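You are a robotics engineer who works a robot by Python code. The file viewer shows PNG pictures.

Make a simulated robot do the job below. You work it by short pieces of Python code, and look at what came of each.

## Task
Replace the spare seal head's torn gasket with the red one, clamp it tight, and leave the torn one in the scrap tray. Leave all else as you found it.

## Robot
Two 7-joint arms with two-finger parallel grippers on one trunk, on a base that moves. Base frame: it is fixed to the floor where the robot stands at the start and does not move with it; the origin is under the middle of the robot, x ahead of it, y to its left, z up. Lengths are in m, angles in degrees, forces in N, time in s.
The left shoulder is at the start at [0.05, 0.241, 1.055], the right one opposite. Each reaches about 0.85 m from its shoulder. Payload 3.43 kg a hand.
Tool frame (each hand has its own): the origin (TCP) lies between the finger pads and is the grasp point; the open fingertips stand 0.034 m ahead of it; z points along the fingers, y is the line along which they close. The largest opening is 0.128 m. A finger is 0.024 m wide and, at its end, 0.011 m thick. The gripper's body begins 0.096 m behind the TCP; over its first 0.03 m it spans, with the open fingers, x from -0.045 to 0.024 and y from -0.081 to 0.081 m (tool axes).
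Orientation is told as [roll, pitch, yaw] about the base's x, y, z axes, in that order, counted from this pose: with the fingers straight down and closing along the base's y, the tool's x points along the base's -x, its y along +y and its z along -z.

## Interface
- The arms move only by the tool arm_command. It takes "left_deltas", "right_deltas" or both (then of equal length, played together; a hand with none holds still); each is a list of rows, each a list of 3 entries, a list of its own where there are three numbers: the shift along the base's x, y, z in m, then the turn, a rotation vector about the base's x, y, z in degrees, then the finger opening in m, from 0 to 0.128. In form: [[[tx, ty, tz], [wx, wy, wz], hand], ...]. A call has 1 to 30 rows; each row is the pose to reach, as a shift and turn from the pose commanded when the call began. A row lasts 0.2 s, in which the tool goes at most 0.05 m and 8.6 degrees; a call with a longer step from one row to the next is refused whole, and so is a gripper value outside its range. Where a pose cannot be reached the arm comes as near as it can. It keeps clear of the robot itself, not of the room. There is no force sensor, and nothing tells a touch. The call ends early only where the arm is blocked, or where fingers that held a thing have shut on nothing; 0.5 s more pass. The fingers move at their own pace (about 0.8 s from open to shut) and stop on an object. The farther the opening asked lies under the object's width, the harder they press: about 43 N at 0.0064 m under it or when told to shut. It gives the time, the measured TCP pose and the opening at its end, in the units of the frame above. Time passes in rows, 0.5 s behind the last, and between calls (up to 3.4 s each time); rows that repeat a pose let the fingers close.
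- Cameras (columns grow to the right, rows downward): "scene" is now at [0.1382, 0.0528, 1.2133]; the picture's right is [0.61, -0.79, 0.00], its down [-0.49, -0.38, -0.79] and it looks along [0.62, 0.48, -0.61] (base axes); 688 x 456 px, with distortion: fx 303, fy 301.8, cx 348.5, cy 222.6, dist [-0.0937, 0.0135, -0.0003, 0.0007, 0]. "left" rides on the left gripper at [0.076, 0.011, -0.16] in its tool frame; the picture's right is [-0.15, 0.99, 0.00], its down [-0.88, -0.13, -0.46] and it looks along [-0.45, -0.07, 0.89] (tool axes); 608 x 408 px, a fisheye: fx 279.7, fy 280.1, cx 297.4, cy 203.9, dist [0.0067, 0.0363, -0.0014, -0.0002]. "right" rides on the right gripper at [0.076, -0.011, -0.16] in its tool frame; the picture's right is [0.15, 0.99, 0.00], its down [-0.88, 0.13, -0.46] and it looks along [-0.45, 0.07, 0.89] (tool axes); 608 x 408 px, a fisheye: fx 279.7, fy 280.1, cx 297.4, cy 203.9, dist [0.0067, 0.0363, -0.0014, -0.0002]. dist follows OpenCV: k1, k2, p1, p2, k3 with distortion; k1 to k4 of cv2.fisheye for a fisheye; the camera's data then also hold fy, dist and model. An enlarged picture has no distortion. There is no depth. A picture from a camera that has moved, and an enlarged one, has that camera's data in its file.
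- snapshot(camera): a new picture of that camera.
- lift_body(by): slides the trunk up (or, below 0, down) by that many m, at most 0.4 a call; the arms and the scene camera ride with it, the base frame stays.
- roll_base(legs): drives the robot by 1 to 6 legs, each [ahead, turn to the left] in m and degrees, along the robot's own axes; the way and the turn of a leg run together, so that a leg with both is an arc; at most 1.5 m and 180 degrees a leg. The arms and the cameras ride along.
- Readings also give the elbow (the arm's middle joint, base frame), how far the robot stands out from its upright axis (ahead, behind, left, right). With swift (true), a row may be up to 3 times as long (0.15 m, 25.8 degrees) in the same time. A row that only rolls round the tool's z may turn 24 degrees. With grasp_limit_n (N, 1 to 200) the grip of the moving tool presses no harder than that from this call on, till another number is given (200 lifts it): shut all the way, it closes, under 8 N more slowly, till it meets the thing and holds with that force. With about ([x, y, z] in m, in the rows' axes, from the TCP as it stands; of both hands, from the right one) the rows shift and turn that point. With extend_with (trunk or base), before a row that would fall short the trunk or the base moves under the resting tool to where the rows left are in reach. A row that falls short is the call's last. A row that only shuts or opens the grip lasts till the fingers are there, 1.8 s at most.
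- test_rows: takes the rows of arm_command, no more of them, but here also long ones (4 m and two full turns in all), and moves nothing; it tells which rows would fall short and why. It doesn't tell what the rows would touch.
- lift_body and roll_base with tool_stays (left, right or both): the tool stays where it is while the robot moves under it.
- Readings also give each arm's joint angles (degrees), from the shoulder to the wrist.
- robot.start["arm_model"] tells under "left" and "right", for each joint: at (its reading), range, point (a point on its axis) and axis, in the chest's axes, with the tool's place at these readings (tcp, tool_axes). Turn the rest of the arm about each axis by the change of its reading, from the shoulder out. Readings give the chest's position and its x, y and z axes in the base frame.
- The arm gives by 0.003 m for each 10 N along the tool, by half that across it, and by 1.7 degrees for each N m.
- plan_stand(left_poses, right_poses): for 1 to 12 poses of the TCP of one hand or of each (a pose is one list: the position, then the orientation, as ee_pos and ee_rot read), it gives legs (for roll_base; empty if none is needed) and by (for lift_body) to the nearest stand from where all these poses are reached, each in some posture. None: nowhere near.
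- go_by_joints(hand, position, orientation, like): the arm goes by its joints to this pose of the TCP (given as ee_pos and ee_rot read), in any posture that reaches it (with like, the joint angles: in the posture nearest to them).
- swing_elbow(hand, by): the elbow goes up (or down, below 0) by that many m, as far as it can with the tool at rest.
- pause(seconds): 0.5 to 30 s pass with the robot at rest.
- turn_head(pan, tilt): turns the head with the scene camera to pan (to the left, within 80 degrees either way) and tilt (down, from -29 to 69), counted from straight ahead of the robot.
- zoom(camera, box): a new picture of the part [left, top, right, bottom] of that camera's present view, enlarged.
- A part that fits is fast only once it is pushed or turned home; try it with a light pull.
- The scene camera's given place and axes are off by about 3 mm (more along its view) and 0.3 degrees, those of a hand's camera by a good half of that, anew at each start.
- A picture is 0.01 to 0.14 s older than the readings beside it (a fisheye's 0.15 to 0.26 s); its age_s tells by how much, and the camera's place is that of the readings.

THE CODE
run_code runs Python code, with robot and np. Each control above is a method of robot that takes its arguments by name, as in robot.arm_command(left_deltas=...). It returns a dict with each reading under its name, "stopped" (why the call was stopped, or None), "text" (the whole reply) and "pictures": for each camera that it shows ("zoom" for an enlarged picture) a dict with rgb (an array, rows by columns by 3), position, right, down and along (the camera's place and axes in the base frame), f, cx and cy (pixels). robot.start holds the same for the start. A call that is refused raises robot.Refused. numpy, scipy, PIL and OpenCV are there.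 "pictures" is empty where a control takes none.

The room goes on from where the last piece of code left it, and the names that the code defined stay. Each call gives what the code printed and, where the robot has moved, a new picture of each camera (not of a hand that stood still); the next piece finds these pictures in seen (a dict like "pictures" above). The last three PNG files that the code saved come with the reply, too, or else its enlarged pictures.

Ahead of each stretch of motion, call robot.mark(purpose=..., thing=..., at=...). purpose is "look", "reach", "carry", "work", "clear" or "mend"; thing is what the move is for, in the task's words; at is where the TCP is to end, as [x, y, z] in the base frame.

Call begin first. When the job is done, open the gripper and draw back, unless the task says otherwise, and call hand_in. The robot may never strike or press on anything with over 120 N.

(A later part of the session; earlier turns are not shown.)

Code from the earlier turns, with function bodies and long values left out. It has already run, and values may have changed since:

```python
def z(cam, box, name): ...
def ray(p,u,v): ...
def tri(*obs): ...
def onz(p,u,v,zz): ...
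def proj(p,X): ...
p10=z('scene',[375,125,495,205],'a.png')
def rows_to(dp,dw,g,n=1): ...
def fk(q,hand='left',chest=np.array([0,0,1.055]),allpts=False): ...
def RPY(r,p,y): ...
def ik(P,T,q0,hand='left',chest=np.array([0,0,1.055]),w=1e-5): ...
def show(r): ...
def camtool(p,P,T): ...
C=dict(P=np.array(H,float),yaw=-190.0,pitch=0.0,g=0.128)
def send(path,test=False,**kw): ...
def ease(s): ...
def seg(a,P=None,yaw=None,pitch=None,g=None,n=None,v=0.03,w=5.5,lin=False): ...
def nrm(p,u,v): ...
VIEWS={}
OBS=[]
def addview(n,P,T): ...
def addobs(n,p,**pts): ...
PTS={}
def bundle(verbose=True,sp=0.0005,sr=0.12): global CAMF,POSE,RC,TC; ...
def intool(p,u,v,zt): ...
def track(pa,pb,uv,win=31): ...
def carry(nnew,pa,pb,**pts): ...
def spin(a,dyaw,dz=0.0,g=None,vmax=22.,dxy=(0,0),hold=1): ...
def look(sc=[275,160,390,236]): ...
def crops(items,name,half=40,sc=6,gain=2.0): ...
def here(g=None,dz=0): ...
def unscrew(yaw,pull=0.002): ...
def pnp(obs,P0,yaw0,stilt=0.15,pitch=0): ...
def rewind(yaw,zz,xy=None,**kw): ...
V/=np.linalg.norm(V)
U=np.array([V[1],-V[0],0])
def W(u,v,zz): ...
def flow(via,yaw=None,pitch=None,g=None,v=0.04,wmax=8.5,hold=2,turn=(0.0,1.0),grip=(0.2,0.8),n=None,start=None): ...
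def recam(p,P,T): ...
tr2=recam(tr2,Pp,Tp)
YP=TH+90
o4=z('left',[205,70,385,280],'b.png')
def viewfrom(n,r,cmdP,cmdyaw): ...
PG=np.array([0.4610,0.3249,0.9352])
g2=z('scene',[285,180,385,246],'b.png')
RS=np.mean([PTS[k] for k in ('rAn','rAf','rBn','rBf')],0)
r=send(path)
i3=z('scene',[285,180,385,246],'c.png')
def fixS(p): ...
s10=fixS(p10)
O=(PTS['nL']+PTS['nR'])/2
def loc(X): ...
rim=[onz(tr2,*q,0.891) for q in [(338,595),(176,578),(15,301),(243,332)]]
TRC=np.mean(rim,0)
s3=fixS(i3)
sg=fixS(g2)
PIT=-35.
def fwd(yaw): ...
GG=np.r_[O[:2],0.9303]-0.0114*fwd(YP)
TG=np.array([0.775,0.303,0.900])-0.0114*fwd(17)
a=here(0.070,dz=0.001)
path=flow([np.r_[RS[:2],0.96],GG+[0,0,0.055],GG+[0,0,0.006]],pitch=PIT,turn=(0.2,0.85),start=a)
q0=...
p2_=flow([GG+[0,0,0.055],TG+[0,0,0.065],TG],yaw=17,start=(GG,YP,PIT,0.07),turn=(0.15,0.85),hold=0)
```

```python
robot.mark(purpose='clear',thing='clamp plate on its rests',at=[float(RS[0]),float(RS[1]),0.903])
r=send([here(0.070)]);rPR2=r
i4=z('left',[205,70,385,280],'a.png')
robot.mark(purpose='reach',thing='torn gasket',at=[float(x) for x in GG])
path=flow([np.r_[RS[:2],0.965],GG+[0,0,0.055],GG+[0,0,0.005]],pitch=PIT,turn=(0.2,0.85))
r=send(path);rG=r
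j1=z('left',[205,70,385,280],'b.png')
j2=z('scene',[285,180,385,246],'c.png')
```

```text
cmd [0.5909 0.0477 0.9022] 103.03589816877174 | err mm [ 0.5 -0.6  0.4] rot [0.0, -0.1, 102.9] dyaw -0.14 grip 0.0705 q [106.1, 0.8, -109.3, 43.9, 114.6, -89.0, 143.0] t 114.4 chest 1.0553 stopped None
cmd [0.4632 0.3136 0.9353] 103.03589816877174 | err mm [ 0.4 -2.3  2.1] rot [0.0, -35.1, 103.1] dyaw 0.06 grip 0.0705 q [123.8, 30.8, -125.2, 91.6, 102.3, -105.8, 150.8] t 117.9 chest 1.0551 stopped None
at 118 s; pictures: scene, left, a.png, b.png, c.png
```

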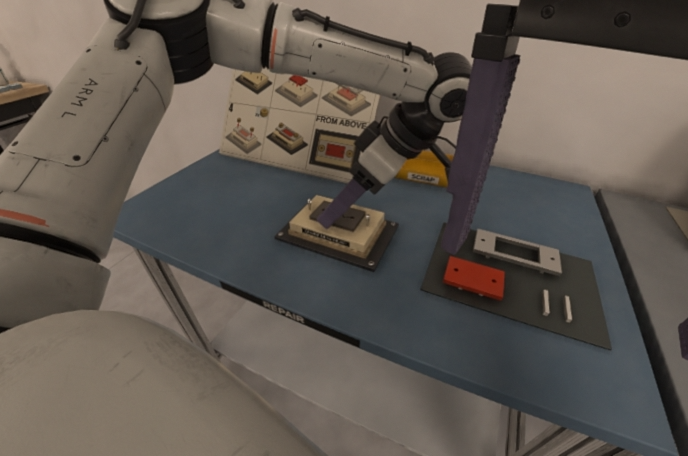

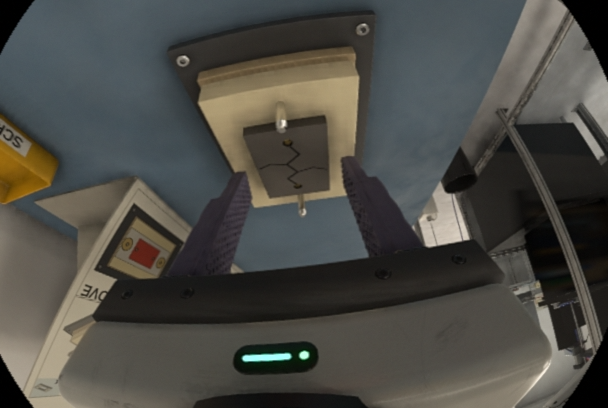

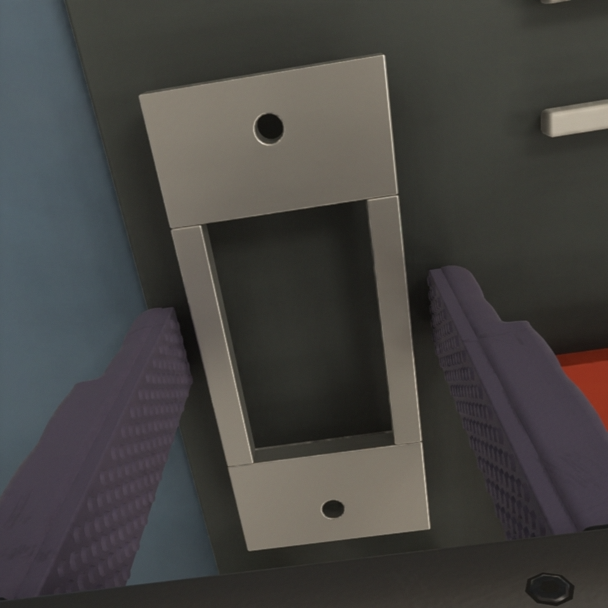

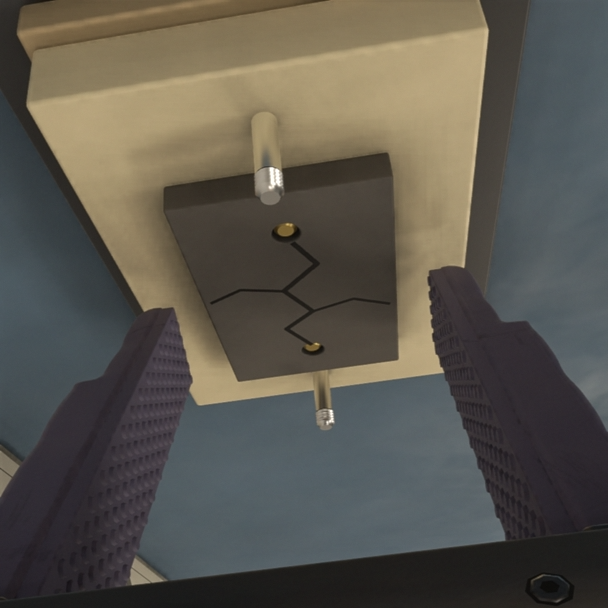

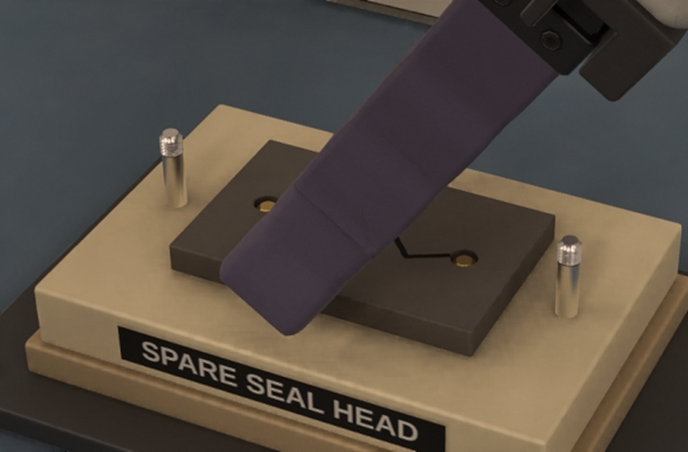

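```python
j3=z('left',[160,10,390,230],'a.png')
addview('L10',(np.array(rG['left_ee_pos'])+C['P'])/2,RPY(0,-35.05,103.07))
addobs('L10',j1,pR=(286,230.5),pL=(313,347.5),tR=(270,196.5),tL=(325,426),oFR=(165.5,212),oNR=(392,178),oNL=(398,360),oFL=(238,381.5))
addobs('S',i3,tL=(171,132),tR=(570,241),oNL=(170,248),oFL=(269,141),oFR=(555,216),oNR=(471,333))
addobs('L8',o4,tR=(262,127),tL=(330,506))
P,T=VIEWS['L10'];j3c=recam(j3,P,T)
pr=[proj(j3c,PTS[k]) for k in ('sFR','sNR')];print(pr)
crops([(j3,q) for q in pr],'b.png',half=30,sc=8,gain=1.3)
crops([(j1,(286,230)),(j1,(313,347)),(j1,(270,196)),(j1,(325,426)),(o4,(262,127)),(o4,(330,506))],'c.png',half=20,sc=6,gain=1.3)
```

```text
[array([ 91.7496, 187.4404]), array([528.7933, 110.2417])]
at 118 s; pictures: a.png, b.png, c.png
```

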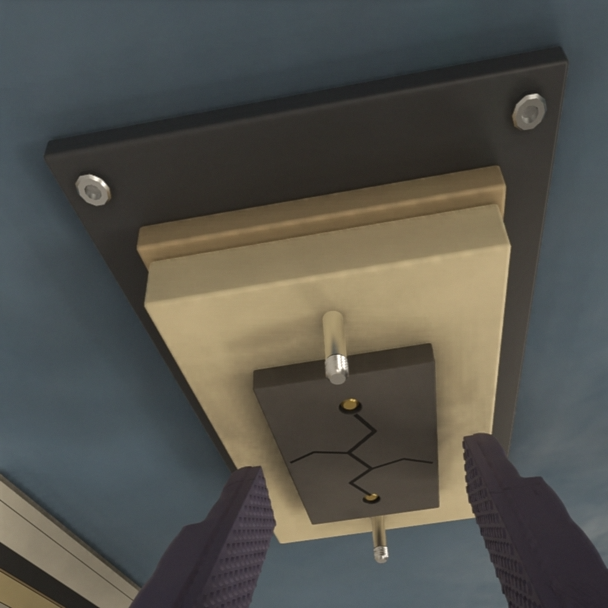

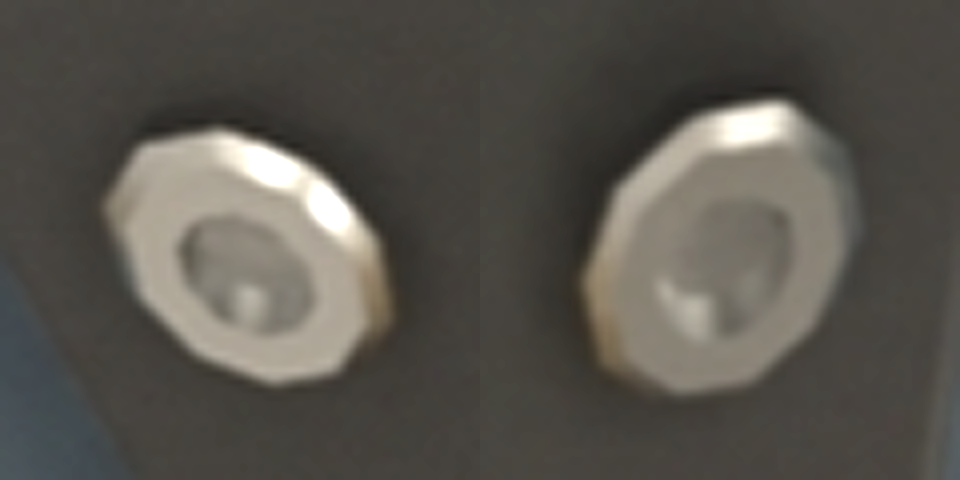

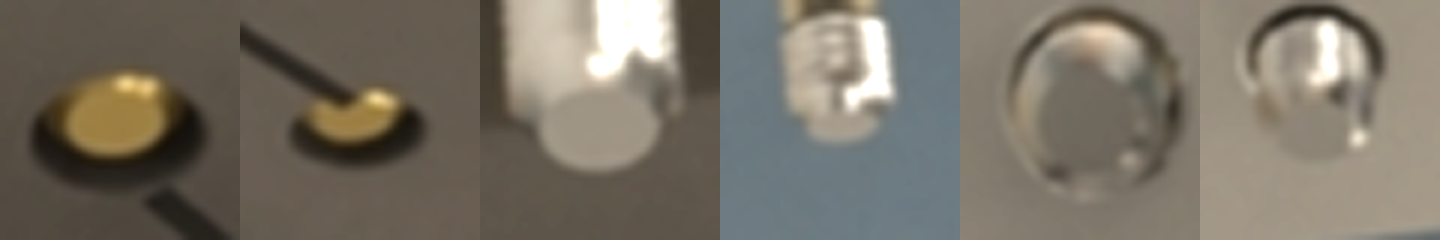

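```python
OBS[:]=[o for o in OBS if not(o[1] in('tR','tL') and o[0] in('L8','L10')) and not(o[0]=='L10' and o[1] in('pR','pL'))]
addobs('L10',j1,pR=(285.3,230.2),pL=(311.7,347),tR=(270,197.3),tL=(325.3,426.8))
addobs('L8',o4,tR=(263.5,127),tL=(329.3,507))
addobs('L10',j3,sFR=(92.7,191.5),sNR=(529.3,113.3))
bundle()
O=(PTS['nL']+PTS['nR'])/2
P,T=POSE['L10'];print(P,'low corner',loc(P+T@np.array([0.012,0,0.034])))
sg=fixS(j2)
for q in [(290,335),(222,280)]:
    o,d=ray(sg,*q);t=((O-o)@U-0.044)/(d@U);print('fingertip',loc(o+t*d))
```

```text
mount [ 1.53  1.97 -1.6 ] [-0.1   0.03  0.12] sd [0.44 0.41 0.79] rms 0.55
L0 [ 0.11 -0.21  0.13] [-0.06 -0.02  0.02]
L1 [ 0.05 -0.12  0.54] [-0.04  0.03  0.05]
L3 [ 0.21  0.15 -0.35] [-0.01 -0.05  0.04]
L4 [-0.14  0.01 -0.15] [ 0.04 -0.03 -0.09]
L5 [ 0.21 -0.11  0.09] [-0.   -0.03 -0.06]
L6 [-0.5   0.47  0.05] [-0.03  0.04  0.06]
L7 [ 0.3   0.25 -0.28] [-0.03 -0.01 -0.09]
L8 [-0.11  0.07  0.39] [ 0.02 -0.04 -0.02]
L9 [-0.22 -0.25 -0.12] [0.01 0.04 0.02]
L10 [ 0.03 -0.18 -0.14] [0.01 0.02 0.03]
S [-2.47 -0.6   0.67] [-0.19 -0.07 -0.15]
R [ 1.04  1.48 -1.35] [-0.07  0.09  0.01]
cFL [0.4731 0.3969 0.9112] [0.3 0.3 0.8]
cFR [0.5035 0.2652 0.9112] [0.3 0.3 0.8]
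cNL [0.4175 0.384  0.9107] [0.3 0.3 0.8]
cNR [0.448  0.2525 0.9109] [0.3 0.3 0.8]
gFL [0.5065 0.1324 0.8789] [0.5 0.5 1. ]
gFR [0.5251 0.051  0.8795] [0.6 0.6 1. ]
gL [0.4836 0.1129 0.8789] [0.5 0.5 1. ]
gNL [0.4545 0.1206 0.8785] [0.5 0.5 0.9]
gNR [0.4733 0.0392 0.879 ] [0.6 0.6 1. ]
gR [0.4962 0.0584 0.8791] [0.6 0.6 1. ]
mFL [0.6045 0.1828 0.8631] [0.7 0.6 1.2]
mFR [ 0.6634 -0.0689  0.8619] [1.1 1.1 1.3]
mNL [0.4316 0.1434 0.8626] [0.5 0.5 0.9]
mNR [ 0.4869 -0.107   0.8659] [2.5 1.4 3. ]
nL [0.4481 0.3791 0.9261] [0.3 0.3 0.8]
nR [0.4731 0.2702 0.9261] [0.3 0.3 0.8]
oFL [0.4771 0.3713 0.9025] [0.4 0.6 0.9]
oFR [0.4955 0.2897 0.9032] [0.4 0.5 0.9]
oNL [0.4251 0.359  0.9026] [0.4 0.5 0.9]
oNR [0.444  0.2781 0.9031] [0.3 0.4 0.8]
pL [0.4544 0.3519 0.9022] [0.2 0.3 0.8]
pR [0.4669 0.2975 0.9022] [0.3 0.3 0.8]
rAf [0.6049 0.0951 0.8701] [1.1 0.7 1.5]
rAn [0.5573 0.0843 0.8693] [0.8 0.7 1.3]
rBf [0.624  0.0113 0.8711] [1.2 0.9 1.4]
rBn [0.5766 0.0006 0.8697] [1.  1.  1.3]
sFL [0.496  0.4208 0.8693] [0.4 0.4 1.1]
sFR [0.5344 0.2536 0.8694] [0.4 0.4 0.9]
sNL [0.3868 0.3957 0.8695] [0.3 0.4 0.9]
sNR [0.4257 0.2286 0.8691] [0.3 0.3 0.8]
tL [0.4482 0.3788 0.9171] [0.3 0.5 0.9]
tR [0.4733 0.2703 0.9168] [0.3 0.3 0.8]
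outliers []
[0.4634 0.3122 0.9362] low corner [-0.0001 -0.003   0.9015]
fingertip [-0.044  -0.0018  0.9015]
fingertip [-0.044   0.0161  0.9124]
at 118 s; pictures: none, as the robot has not moved
```

```python
GG=C['P']+0.0012*V+[0,0,-0.0055]
p=seg(C,P=GG,g=0.062,n=3)
r=send(p+[p[-1][:3]+(0.0,)],grasp_limit_n=25);rGG=r
k1=z('scene',[285,180,385,246],'a.png')
if abs(r['left_grip_width']-0.0535)<0.004:
    TG=np.array([0.775,0.303,0.900])-0.0114*fwd(17)
    robot.mark(purpose='carry',thing='torn gasket, to the scrap tray',at=[float(x) for x in TG])
    p=seg(C,P=GG+[0,0,0.018],n=4)
    r=send(p)
k2=z('scene',[285,175,385,241],'b.png')
k3=z('left',[205,70,385,280],'c.png')
```

```text
cmd [0.4629 0.3147 0.9298] 103.03589816877174 | err mm [ 0.4 -0.9  0.5] rot [0.1, -35.1, 103.0] dyaw -0.04 grip 0.0532 q [123.2, 31.0, -125.4, 91.7, 101.8, -105.3, 150.8] t 119.8 chest 1.0551 stopped None
cmd [0.4629 0.3147 0.9478] 103.03589816877174 | err mm [-0.  -1.5  0.7] rot [0.0, -35.1, 103.1] dyaw 0.06 grip 0.0532 q [124.8, 31.2, -124.4, 91.2, 102.6, -107.2, 149.8] t 120.9 chest 1.0551 stopped None
at 121 s; pictures: scene, left, a.png, b.png, c.png
```

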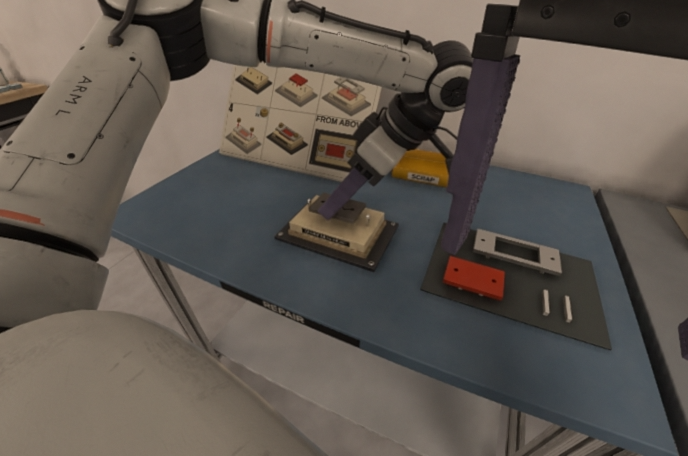

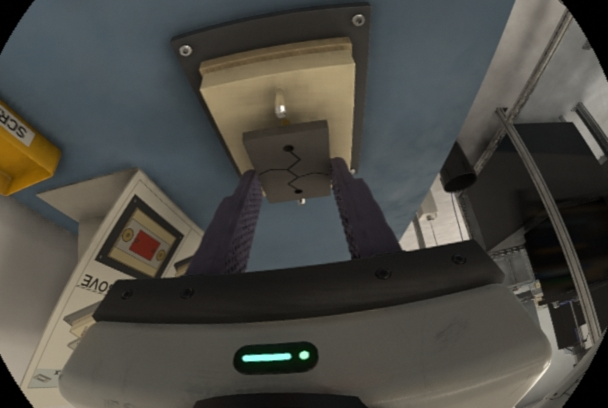

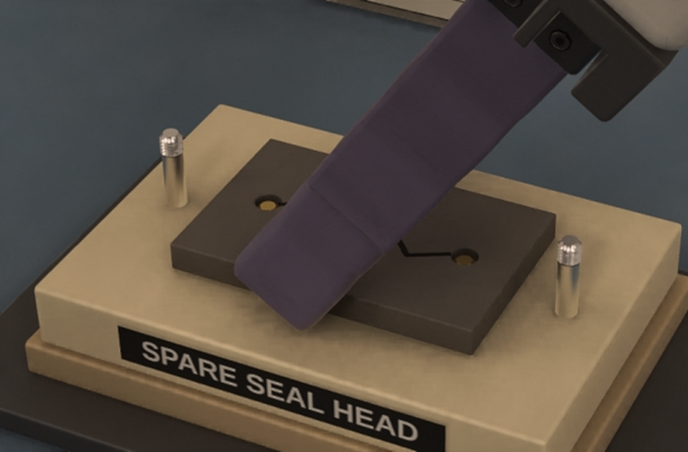

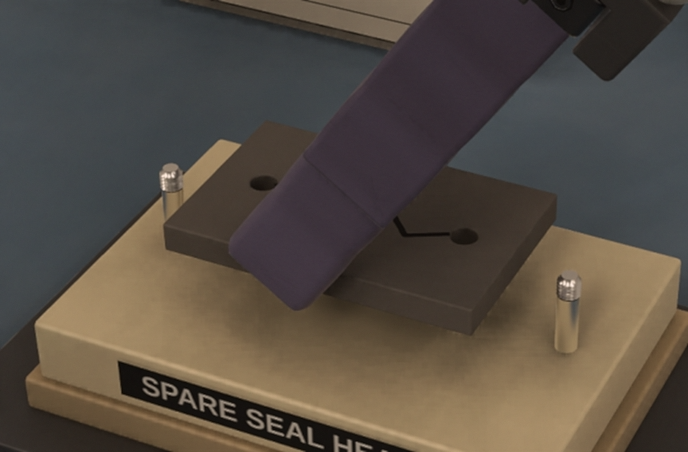

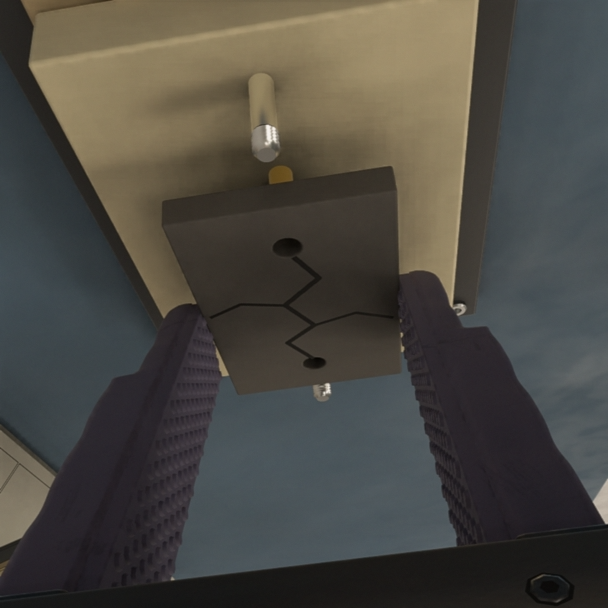

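```python
path=flow([GG+[0,0,0.055],W(0.14,-0.085,0.975),TG+[0,0,0.06],TG+[0,0,0.032]],yaw=17,turn=(0.15,0.85),hold=2,v=0.036)
print(len(path),send(path,test=True))
r=send(path);rT=r
t1=z('left',[175,50,415,280],'a.png')
t2=z('scene',[375,125,495,205],'b.png')
t3=z('scene',[285,180,385,246],'c.png')
```

```text
18 every row is in reach
cmd [0.7641 0.2997 0.932 ] 17.0 | err mm [-0.8 -0.5 -0.4] rot [0.1, -35.2, 16.9] dyaw -0.1 grip 0.0532 q [103.4, 19.9, -110.4, 38.9, 88.7, -61.6, 39.2] t 124.6 chest 1.0556 stopped None
at 125 s; pictures: scene, left, a.png, b.png, c.png
```

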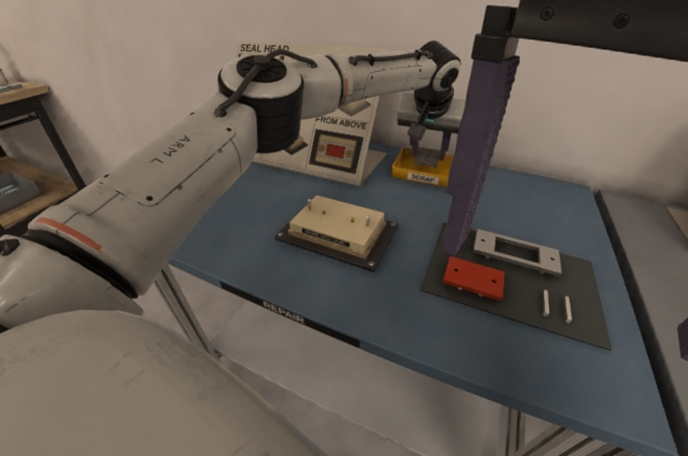

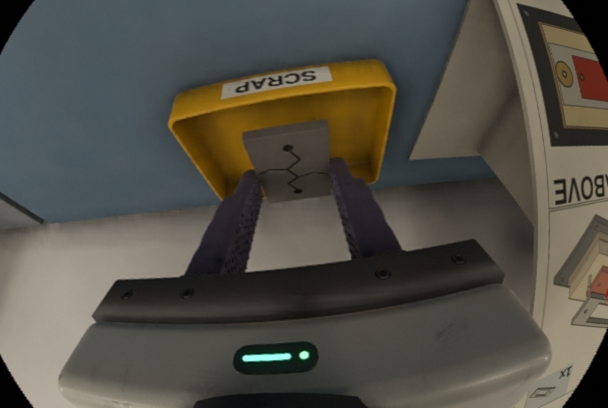

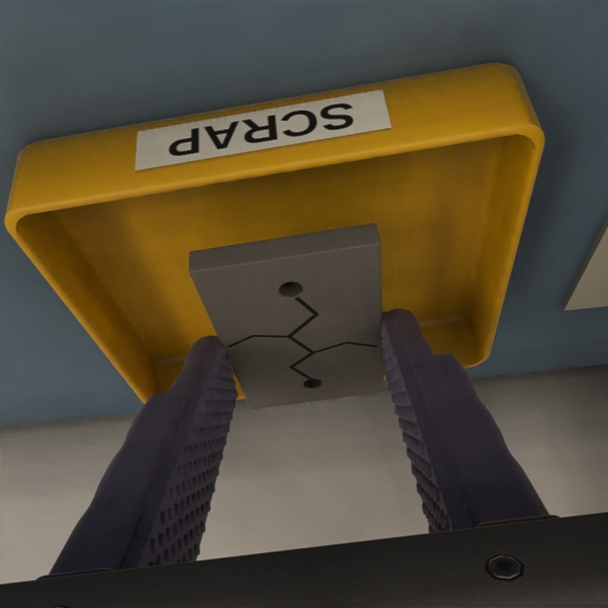

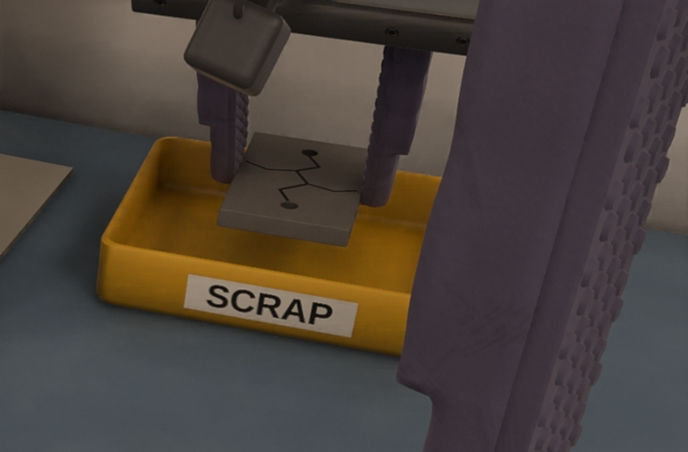

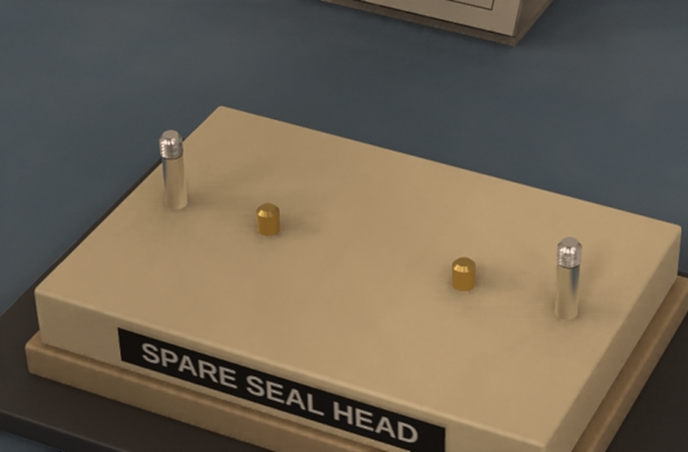

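```python
Pt=(np.array(rT['left_ee_pos'])+C['P'])/2;Tt=RPY(0,-35.1,17);t1c=recam(t1,Pt,Tt);t2c=fixS(t2)
F=fwd(17);Lf=fwd(107);Gc=np.array([0.775,0.303,0])
def tl(X): return np.array([(X-Gc)@F,(X-Gc)@Lf,X[2]])
for nme,obs in dict(labTL=[(t1c,391,128),(t2c,188,274),(tr2,333,541)],labTR=[(t1c,135,170),(t2c,358,303),(tr2,292,425)],labBL=[(t1c,383,90),(t2c,184,306)],rimNL=[(t1c,543,131),(t2c,102,243),(tr2,338,595)],rimNR=[(t1c,6,217),(tr2,243,332)],rimFL=[(t1c,485,363),(tr2,176,578),(t2c,161,136)]).items():
    X,e=tri(*obs);print(nme,tl(X),e)
zt=Pt[2]-0.0275
for q in [(189,272),(381,243),(385,391),(250,408)]: print('gasket',tl(onz(t1c,*q,zt)))
for q in [(270,171),(470,367),(240,400)]: print('rim',tl(onz(t1c,*q,0.886)))
```

```text
labTL [-0.059   0.0347  0.8796] [1.2, 0.2, 1.3]
labTR [-0.0604 -0.0354  0.8813] [1.1, 0.7, 1.2]
labBL [-0.0596  0.034   0.8644] [0.4, 0.4]
rimNL [-0.0539  0.0745  0.8845] [1.0, 1.0, 2.0]
rimNR [-0.0558 -0.0752  0.8864] [0.2, 0.2]
rimFL [0.0651 0.0751 0.8838] [0.8, 1.9, 1.1]
gasket [-0.0428 -0.0266  0.9043]
gasket [-0.0427  0.0271  0.9043]
gasket [0.0404 0.0273 0.9043]
gasket [ 0.0394 -0.0268  0.9043]
rim [-0.0567 -0.0001  0.886 ]
rim [0.0623 0.0669 0.886 ]
rim [ 0.0638 -0.0359  0.886 ]
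at 125 s; pictures: none, as the robot has not moved
```

```python
TG2=np.r_[(TG+0.004*F)[:2],0.8975]
robot.mark(purpose='carry',thing='torn gasket, to the scrap tray',at=[float(x) for x in TG2])
p=seg(C,P=TG2,n=6)
r=send(p+[p[-1]])
t4=z('left',[175,50,415,280],'a.png')
t5=z('scene',[375,125,495,205],'b.png')
```

```text
cmd [0.7679 0.3008 0.8975] 17.0 | err mm [1.1 0.3 1.8] rot [0.0, -35.1, 16.9] dyaw -0.1 grip 0.0532 q [100.8, 19.0, -113.3, 37.5, 90.4, -57.7, 39.5] t 126.1 chest 1.0554 stopped None
at 126 s; pictures: scene, left, a.png, b.png
```

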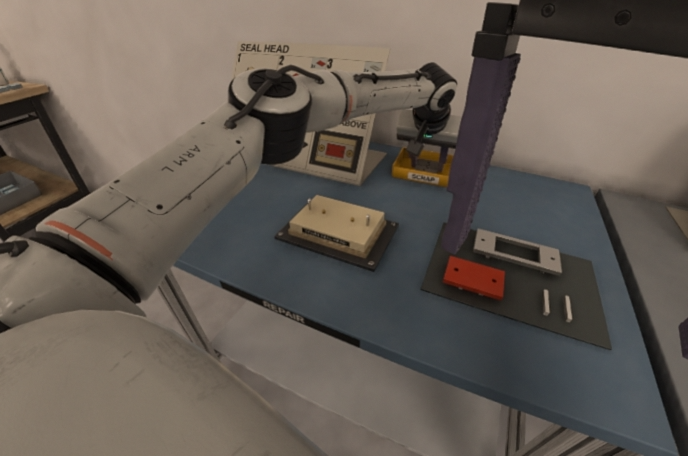

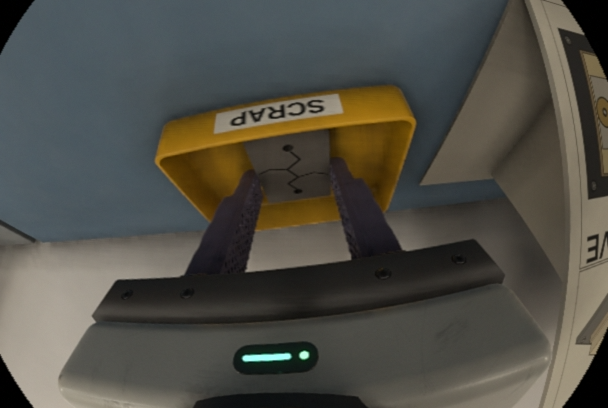

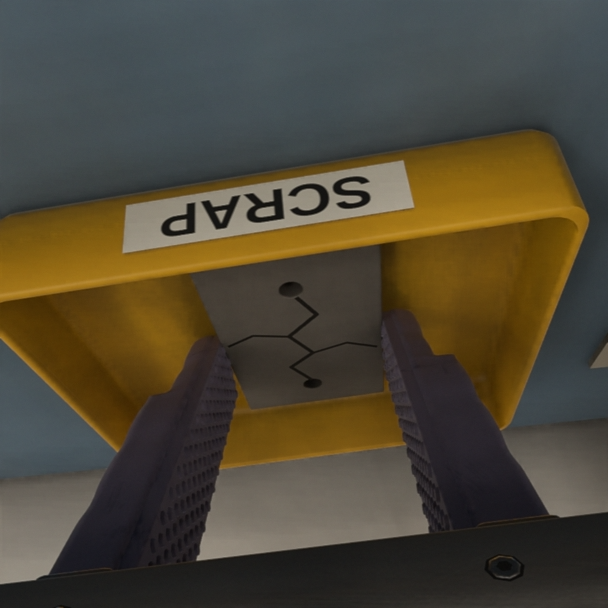

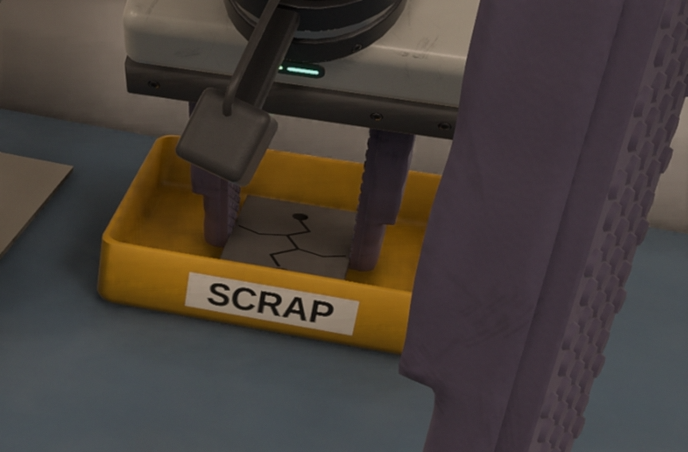

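```python
robot.mark(purpose='clear',thing='torn gasket in the scrap tray',at=[float(x) for x in TG2])
r=send([here(0.068)])
t6=z('left',[175,50,415,280],'a.png')
RG=np.r_[((PTS['gL']+PTS['gR'])/2)[:2],0.9063]
path=flow([TG2-0.015*F+[0,0,0.06],RG+[0,0,0.06],RG+[0,0,0.003]],yaw=YP,pitch=0,turn=(0.22,0.85),hold=2)
tx=send(path,test=True);print(len(path),tx)
if 'every row' in tx:
    robot.mark(purpose='reach',thing='red gasket',at=[float(x) for x in RG])
    r=send(path);rR=r
    u1=z('left',[215,90,375,250],'b.png')
    u2=z('scene',[420,215,540,315],'c.png')
```

```text
cmd [0.7679 0.3008 0.8975] 17.0 | err mm [0.7 0.2 1.1] rot [0.0, -35.2, 16.9] dyaw -0.1 grip 0.0676 q [100.8, 19.1, -113.4, 37.8, 90.2, -57.6, 39.8] t 126.9 chest 1.0553 stopped None
21 every row is in reach
cmd [0.4899 0.0856 0.9093] 103.03589816877174 | err mm [-0.7 -0.1 -0.9] rot [0.1, -0.4, 102.9] dyaw -0.14 grip 0.0678 q [115.9, 20.3, -110.7, 85.5, 115.2, -82.0, 161.9] t 131.2 chest 1.0559 stopped None
at 131 s; pictures: scene, left, a.png, b.png, c.png
```

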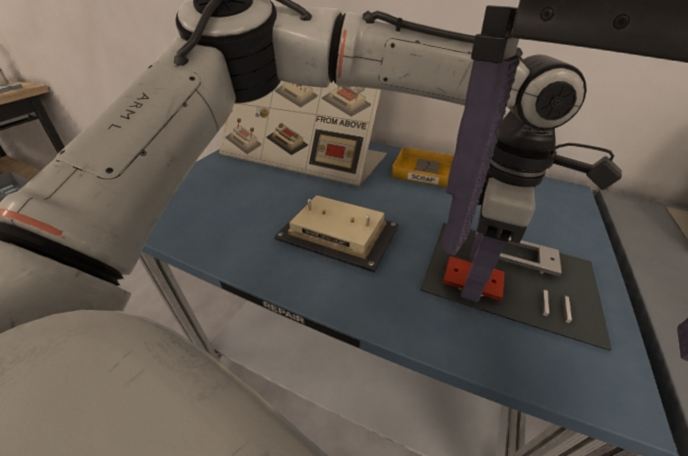

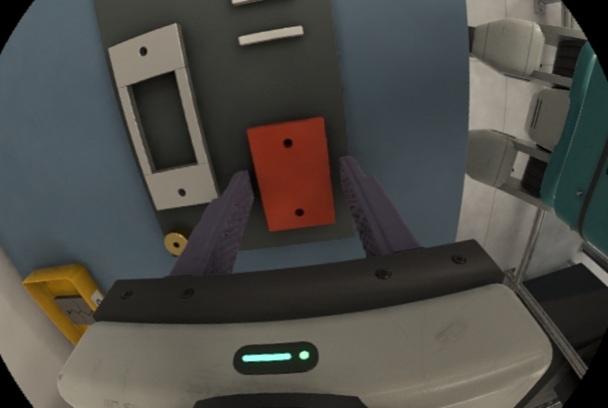

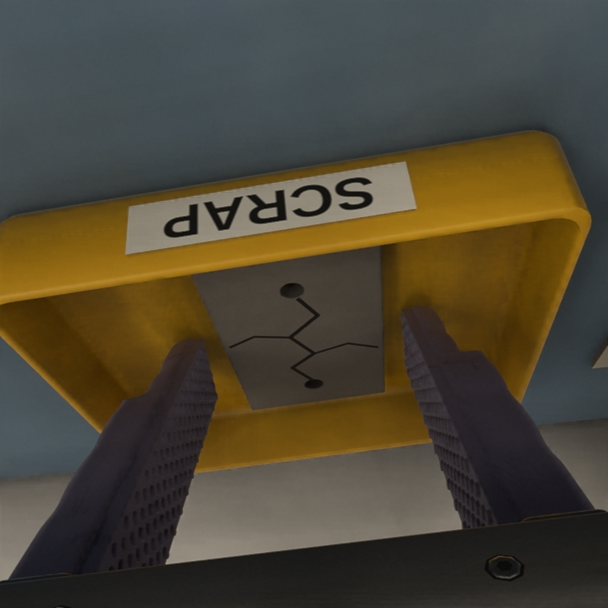

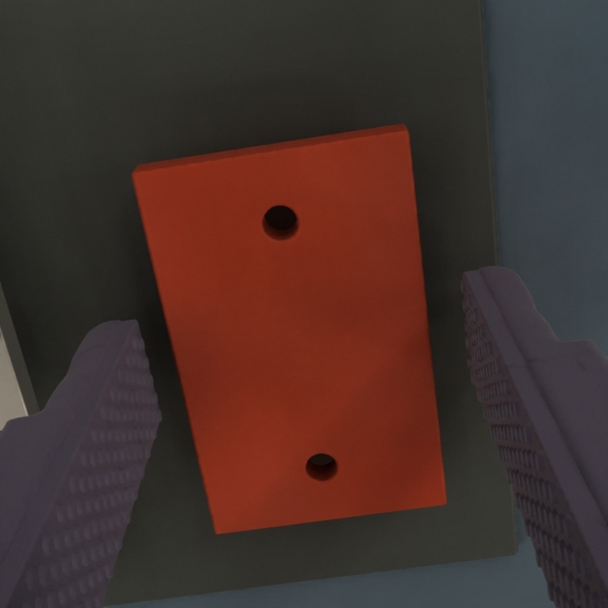

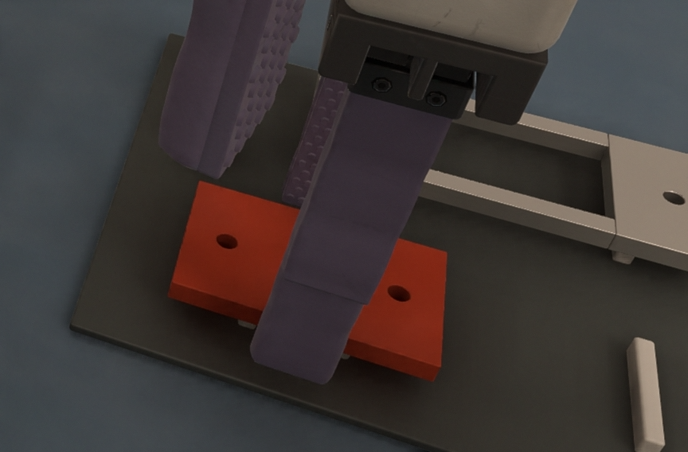

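```python
obs=dict(gR=(281,222.5),gL=(322,467),gFR=(133,174),gNR=(409,132),gNL=(446,503.5),gFL=(216,534))
P,T=pnp([(u1,k,q) for k,q in obs.items()]+[(u1,'mNL',(516,553))],C['P'],YP)
for k in obs: print(k,T.T@(PTS[k]-P))
```

```text
pose [0.4893 0.0862 0.9089] [  0.02  -0.1  102.95] rms 0.59
gR [ 0.0287 -0.0005  0.0297]
gL [-0.0273 -0.0004  0.03  ]
gFR [ 0.0424 -0.027   0.0293]
gNR [0.0423 0.0261 0.0298]
gNL [-0.0413  0.0262  0.0304]
gFL [-0.0412 -0.0271  0.03  ]
at 131 s; pictures: none, as the robot has not moved
```

```python
RG=C['P']+0.0004*U-0.0005*V+[0,0,-0.0024]
p=seg(C,P=RG,g=0.061,n=2,lin=True)
r=send(p+[p[-1][:3]+(0.0,)],grasp_limit_n=25);rRG=r
u3=z('left',[215,90,375,250],'a.png')
PC=(PTS['pL']+PTS['pR'])/2
if abs(r['left_grip_width']-0.0535)<0.004:
    robot.mark(purpose='carry',thing='red gasket, onto the pins of the spare seal head',at=[float(PC[0]),float(PC[1]),0.9305])
    path=flow([np.r_[RG[:2],0.975],np.r_[PC[:2],0.995],np.r_[PC[:2],0.9415]],hold=3,v=0.036)
    r=send(path);rH=r
    u4=z('left',[215,90,375,250],'a.png')
    u5=z('left',[190,35,390,275],'b.png')
    u6=z('scene',[285,180,385,246],'c.png')
```

```text
cmd [0.4904 0.0852 0.9069] 103.03589816877174 | err mm [-0.3  1.3 -1.3] rot [-0.1, 0.2, 102.8] dyaw -0.24 grip 0.0533 q [115.7, 20.6, -110.6, 86.1, 114.9, -81.4, 162.1] t 132.4 chest 1.0559 stopped None
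cmd [0.4607 0.3247 0.9415] 103.03589816877174 | err mm [-0.9  1.9 -0.3] rot [0.0, -0.1, 102.9] dyaw -0.14 grip 0.0533 q [124.1, 56.5, -113.5, 96.5, 108.5, -93.7, 139.6] t 136.1 chest 1.0554 stopped None
at 136 s; pictures: scene, left, a.png, b.png, c.png
```

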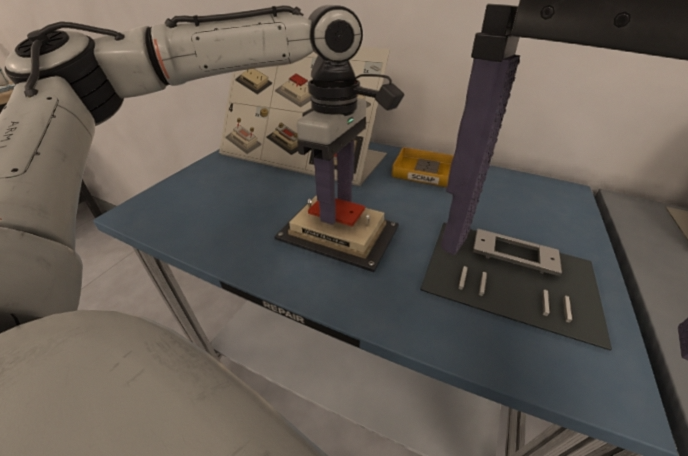

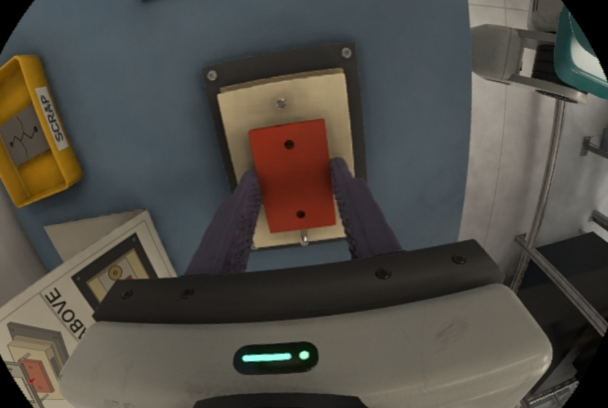

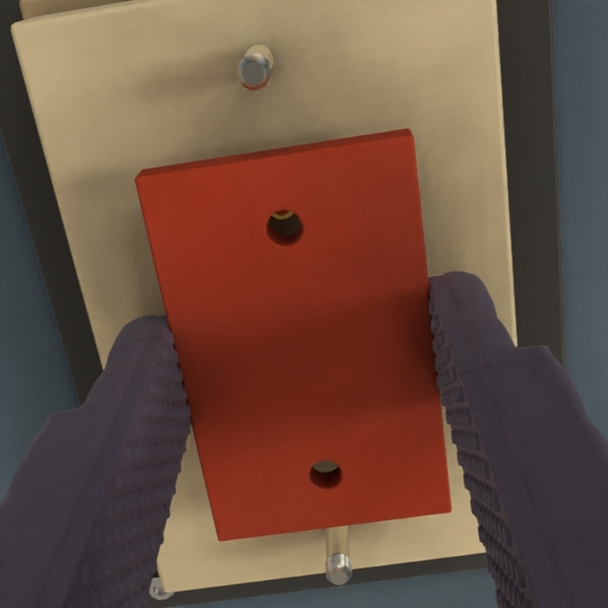

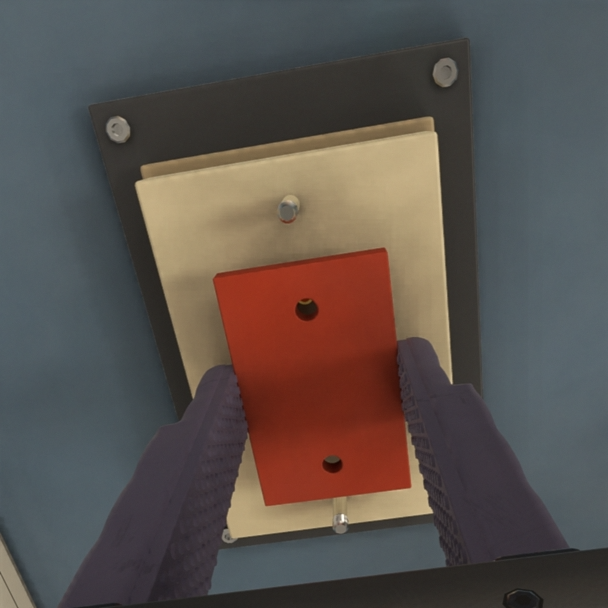

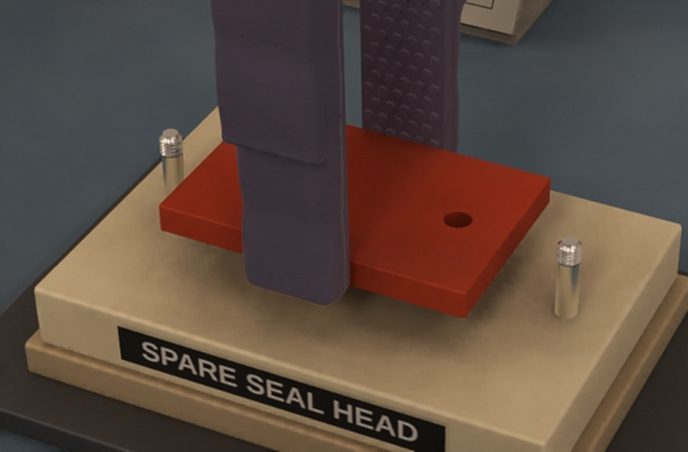

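```python
gobs=dict(gR=(285,227.3),gL=(325.8,474.5),gFR=(137,178),gNR=(413,136),gNL=(451,511),gFL=(219.5,541.5))
Pg,Tg=pnp([(u4,k,q) for k,q in gobs.items()],RG,YP,stilt=0.5)
GT={k:Tg.T@(PTS[k]-Pg) for k in gobs};print(GT)
hobs=[(u4,'tR',(252.5,72.5)),(u4,'tL',(338,576)),(u5,'sFR',(118,129)),(u5,'sNR',(445,72)),(u5,'tR',(287,210.5)),(u5,'tL',(340.5,527))]
P,T=pnp(hobs,C['P'],YP)
for g_,p_ in (('gR','pR'),('gL','pL')): d=P+T@GT[g_]-PTS[p_];print(g_,'hole-pin u,v,z mm',np.array([d@U,d@V,d[2]])*1000)
crops([(u4,(252.5,72.5)),(u4,(338,576)),(u4,(285,227.3)),(u4,(325.8,474.5)),(u5,(118,129)),(u5,(445,72))],'c.png',half=20,sc=6,gain=1.3)
s6=fixS(u6);print('scene check',proj(s6,P+T@GT['gR']),proj(s6,P+T@GT['gNL']),proj(s6,P+T@GT['gFR']),proj(s6,PTS['tR']),proj(s6,PTS['tL']))
```

```text
pose [0.4902 0.0859 0.9067] [  0.09   0.19 103.01] rms 0.29
{'gR': array([0.0281, 0.0003, 0.0277]), 'gL': array([-0.0279,  0.0003,  0.0277]), 'gFR': array([ 0.0418, -0.0262,  0.0273]), 'gNR': array([0.0417, 0.0269, 0.0279]), 'gNL': array([-0.042 ,  0.0269,  0.028 ]), 'gFL': array([-0.0417, -0.0264,  0.0275])}
pose [0.4596 0.3262 0.9426] [ -0.02   0.03 102.9 ] rms 0.49
gR hole-pin u,v,z mm [-0.9388  1.5433 12.7511]
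gL hole-pin u,v,z mm [-0.9031  1.6516 12.7288]
scene check [457.1106 219.4293] [156.8347 207.9314] [549.0466 175.9879] [569.7716 241.0219] [171.3066 132.8191]
at 136 s; pictures: c.png
```

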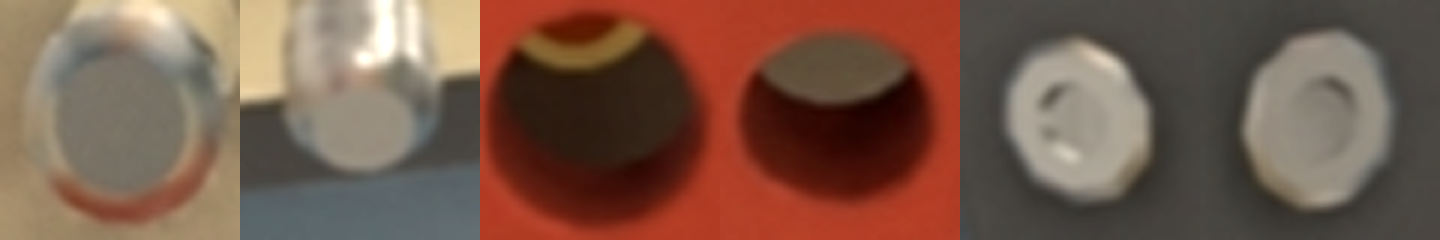

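```python
tgt=C['P']+0.0009*U-0.0016*V+[0,0,-0.0025]
p=seg(C,P=tgt,n=1)
r=send(p*3)
def regask():
    a=z('left',[215,90,375,250],'a.png');b=z('left',[190,35,390,275],'b.png');ob=[]
    for pp,k,q in hobs:
        new=a if pp is u4 else b;ob.append((new,k,track(pp,new,[q],25)[0]))
    P,T=pnp(ob,C['P'],YP)
    print('slip px',(track(u4,a,[gobs['gFR'],gobs['gNL']],15)-np.array([gobs['gFR'],gobs['gNL']])).ravel())
    ds=[]
    for g_,p_ in (('gR','pR'),('gL','pL')): d=P+T@GT[g_]-PTS[p_];ds.append(d);print(g_,'hole-pin u,v,z mm',np.array([d@U,d@V,d[2]])*1000)
    return np.mean(ds,0)
d=regask();u7=z('scene',[285,180,385,246],'c.png')
```

```text
cmd [0.4619 0.3233 0.939 ] 103.03589816877174 | err mm [-0.5  1.4 -0.1] rot [0.0, -0.1, 102.9] dyaw -0.14 grip 0.0533 q [123.7, 56.1, -113.4, 96.3, 108.5, -93.3, 139.8] t 136.8 chest 1.0554 stopped None
pose [0.4614 0.3249 0.9403] [ -0.01   0.08 102.94] rms 0.57
slip px [-0.2086 -0.0295  0.2491  0.1088]
gR hole-pin u,v,z mm [ 0.5162 -0.1356 10.42  ]
gL hole-pin u,v,z mm [ 0.5078 -0.0274 10.3496]
at 137 s; pictures: scene, a.png, b.png, c.png
```

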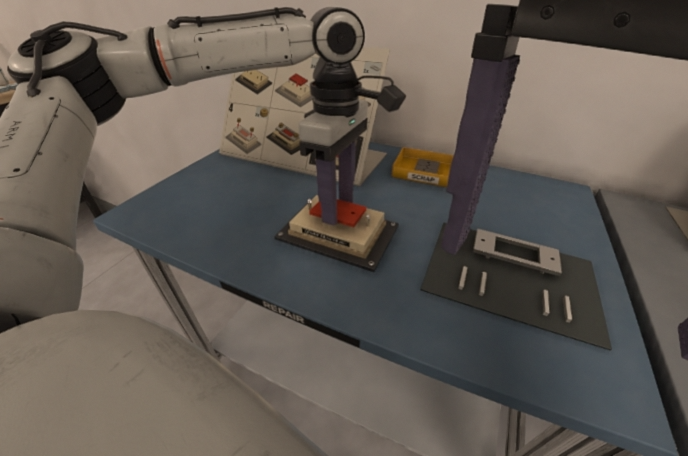

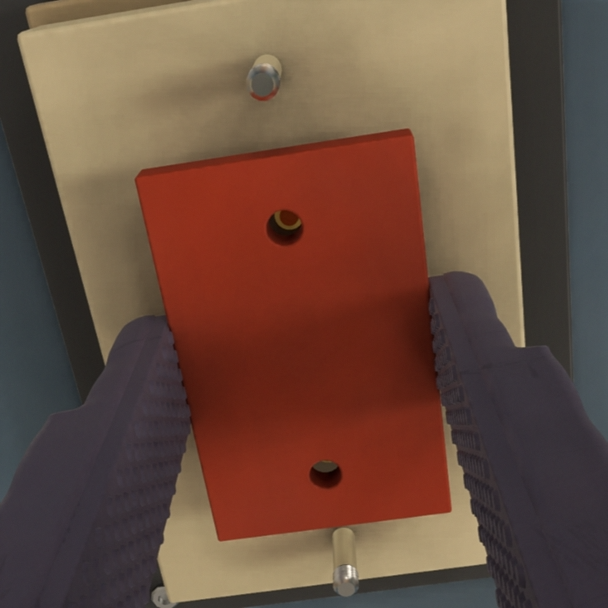

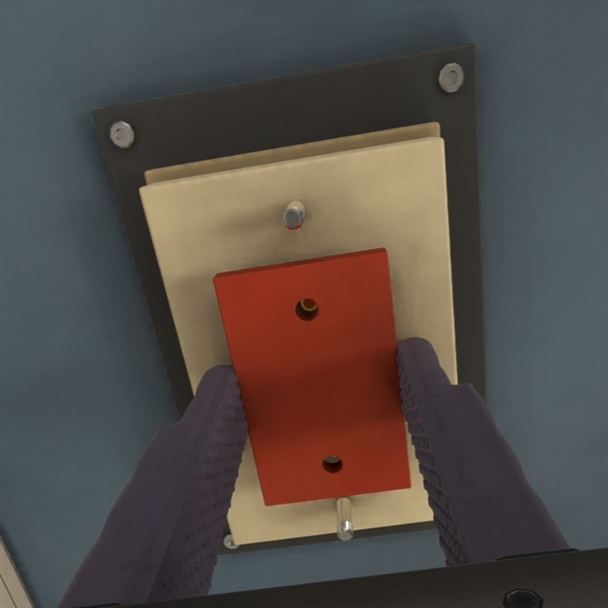

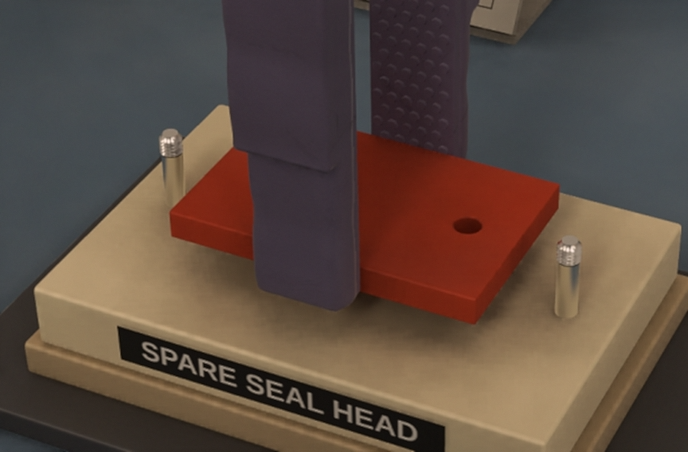

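```python
a=(C['P']-0.0004*U+[0,0,-0.001],YP,0,0)
p=[a]+seg(a,P=a[0]+[0,0,-0.0098],n=5,lin=True)
r=send(p+[p[-1]]*2)
d=regask();u8=z('scene',[285,180,385,246],'c.png')
```

```text
cmd [0.4615 0.3232 0.9282] 103.03589816877174 | err mm [-0.7  0.6  1.3] rot [-0.3, -0.1, 102.9] dyaw -0.14 grip 0.0533 q [122.8, 56.8, -113.6, 97.5, 107.5, -92.1, 140.3] t 138.6 chest 1.0545 stopped None
pose [0.4565 0.3238 0.9277] [  0.04   0.43 106.2 ] rms 9.85
slip px [-0.4078  0.5568  0.1437 -0.1003]
gR hole-pin u,v,z mm [-2.9592 -0.2422 -1.9727]
gL hole-pin u,v,z mm [-6.1508 -0.2221 -2.3876]
at 139 s; pictures: scene, left, a.png, b.png, c.png
```

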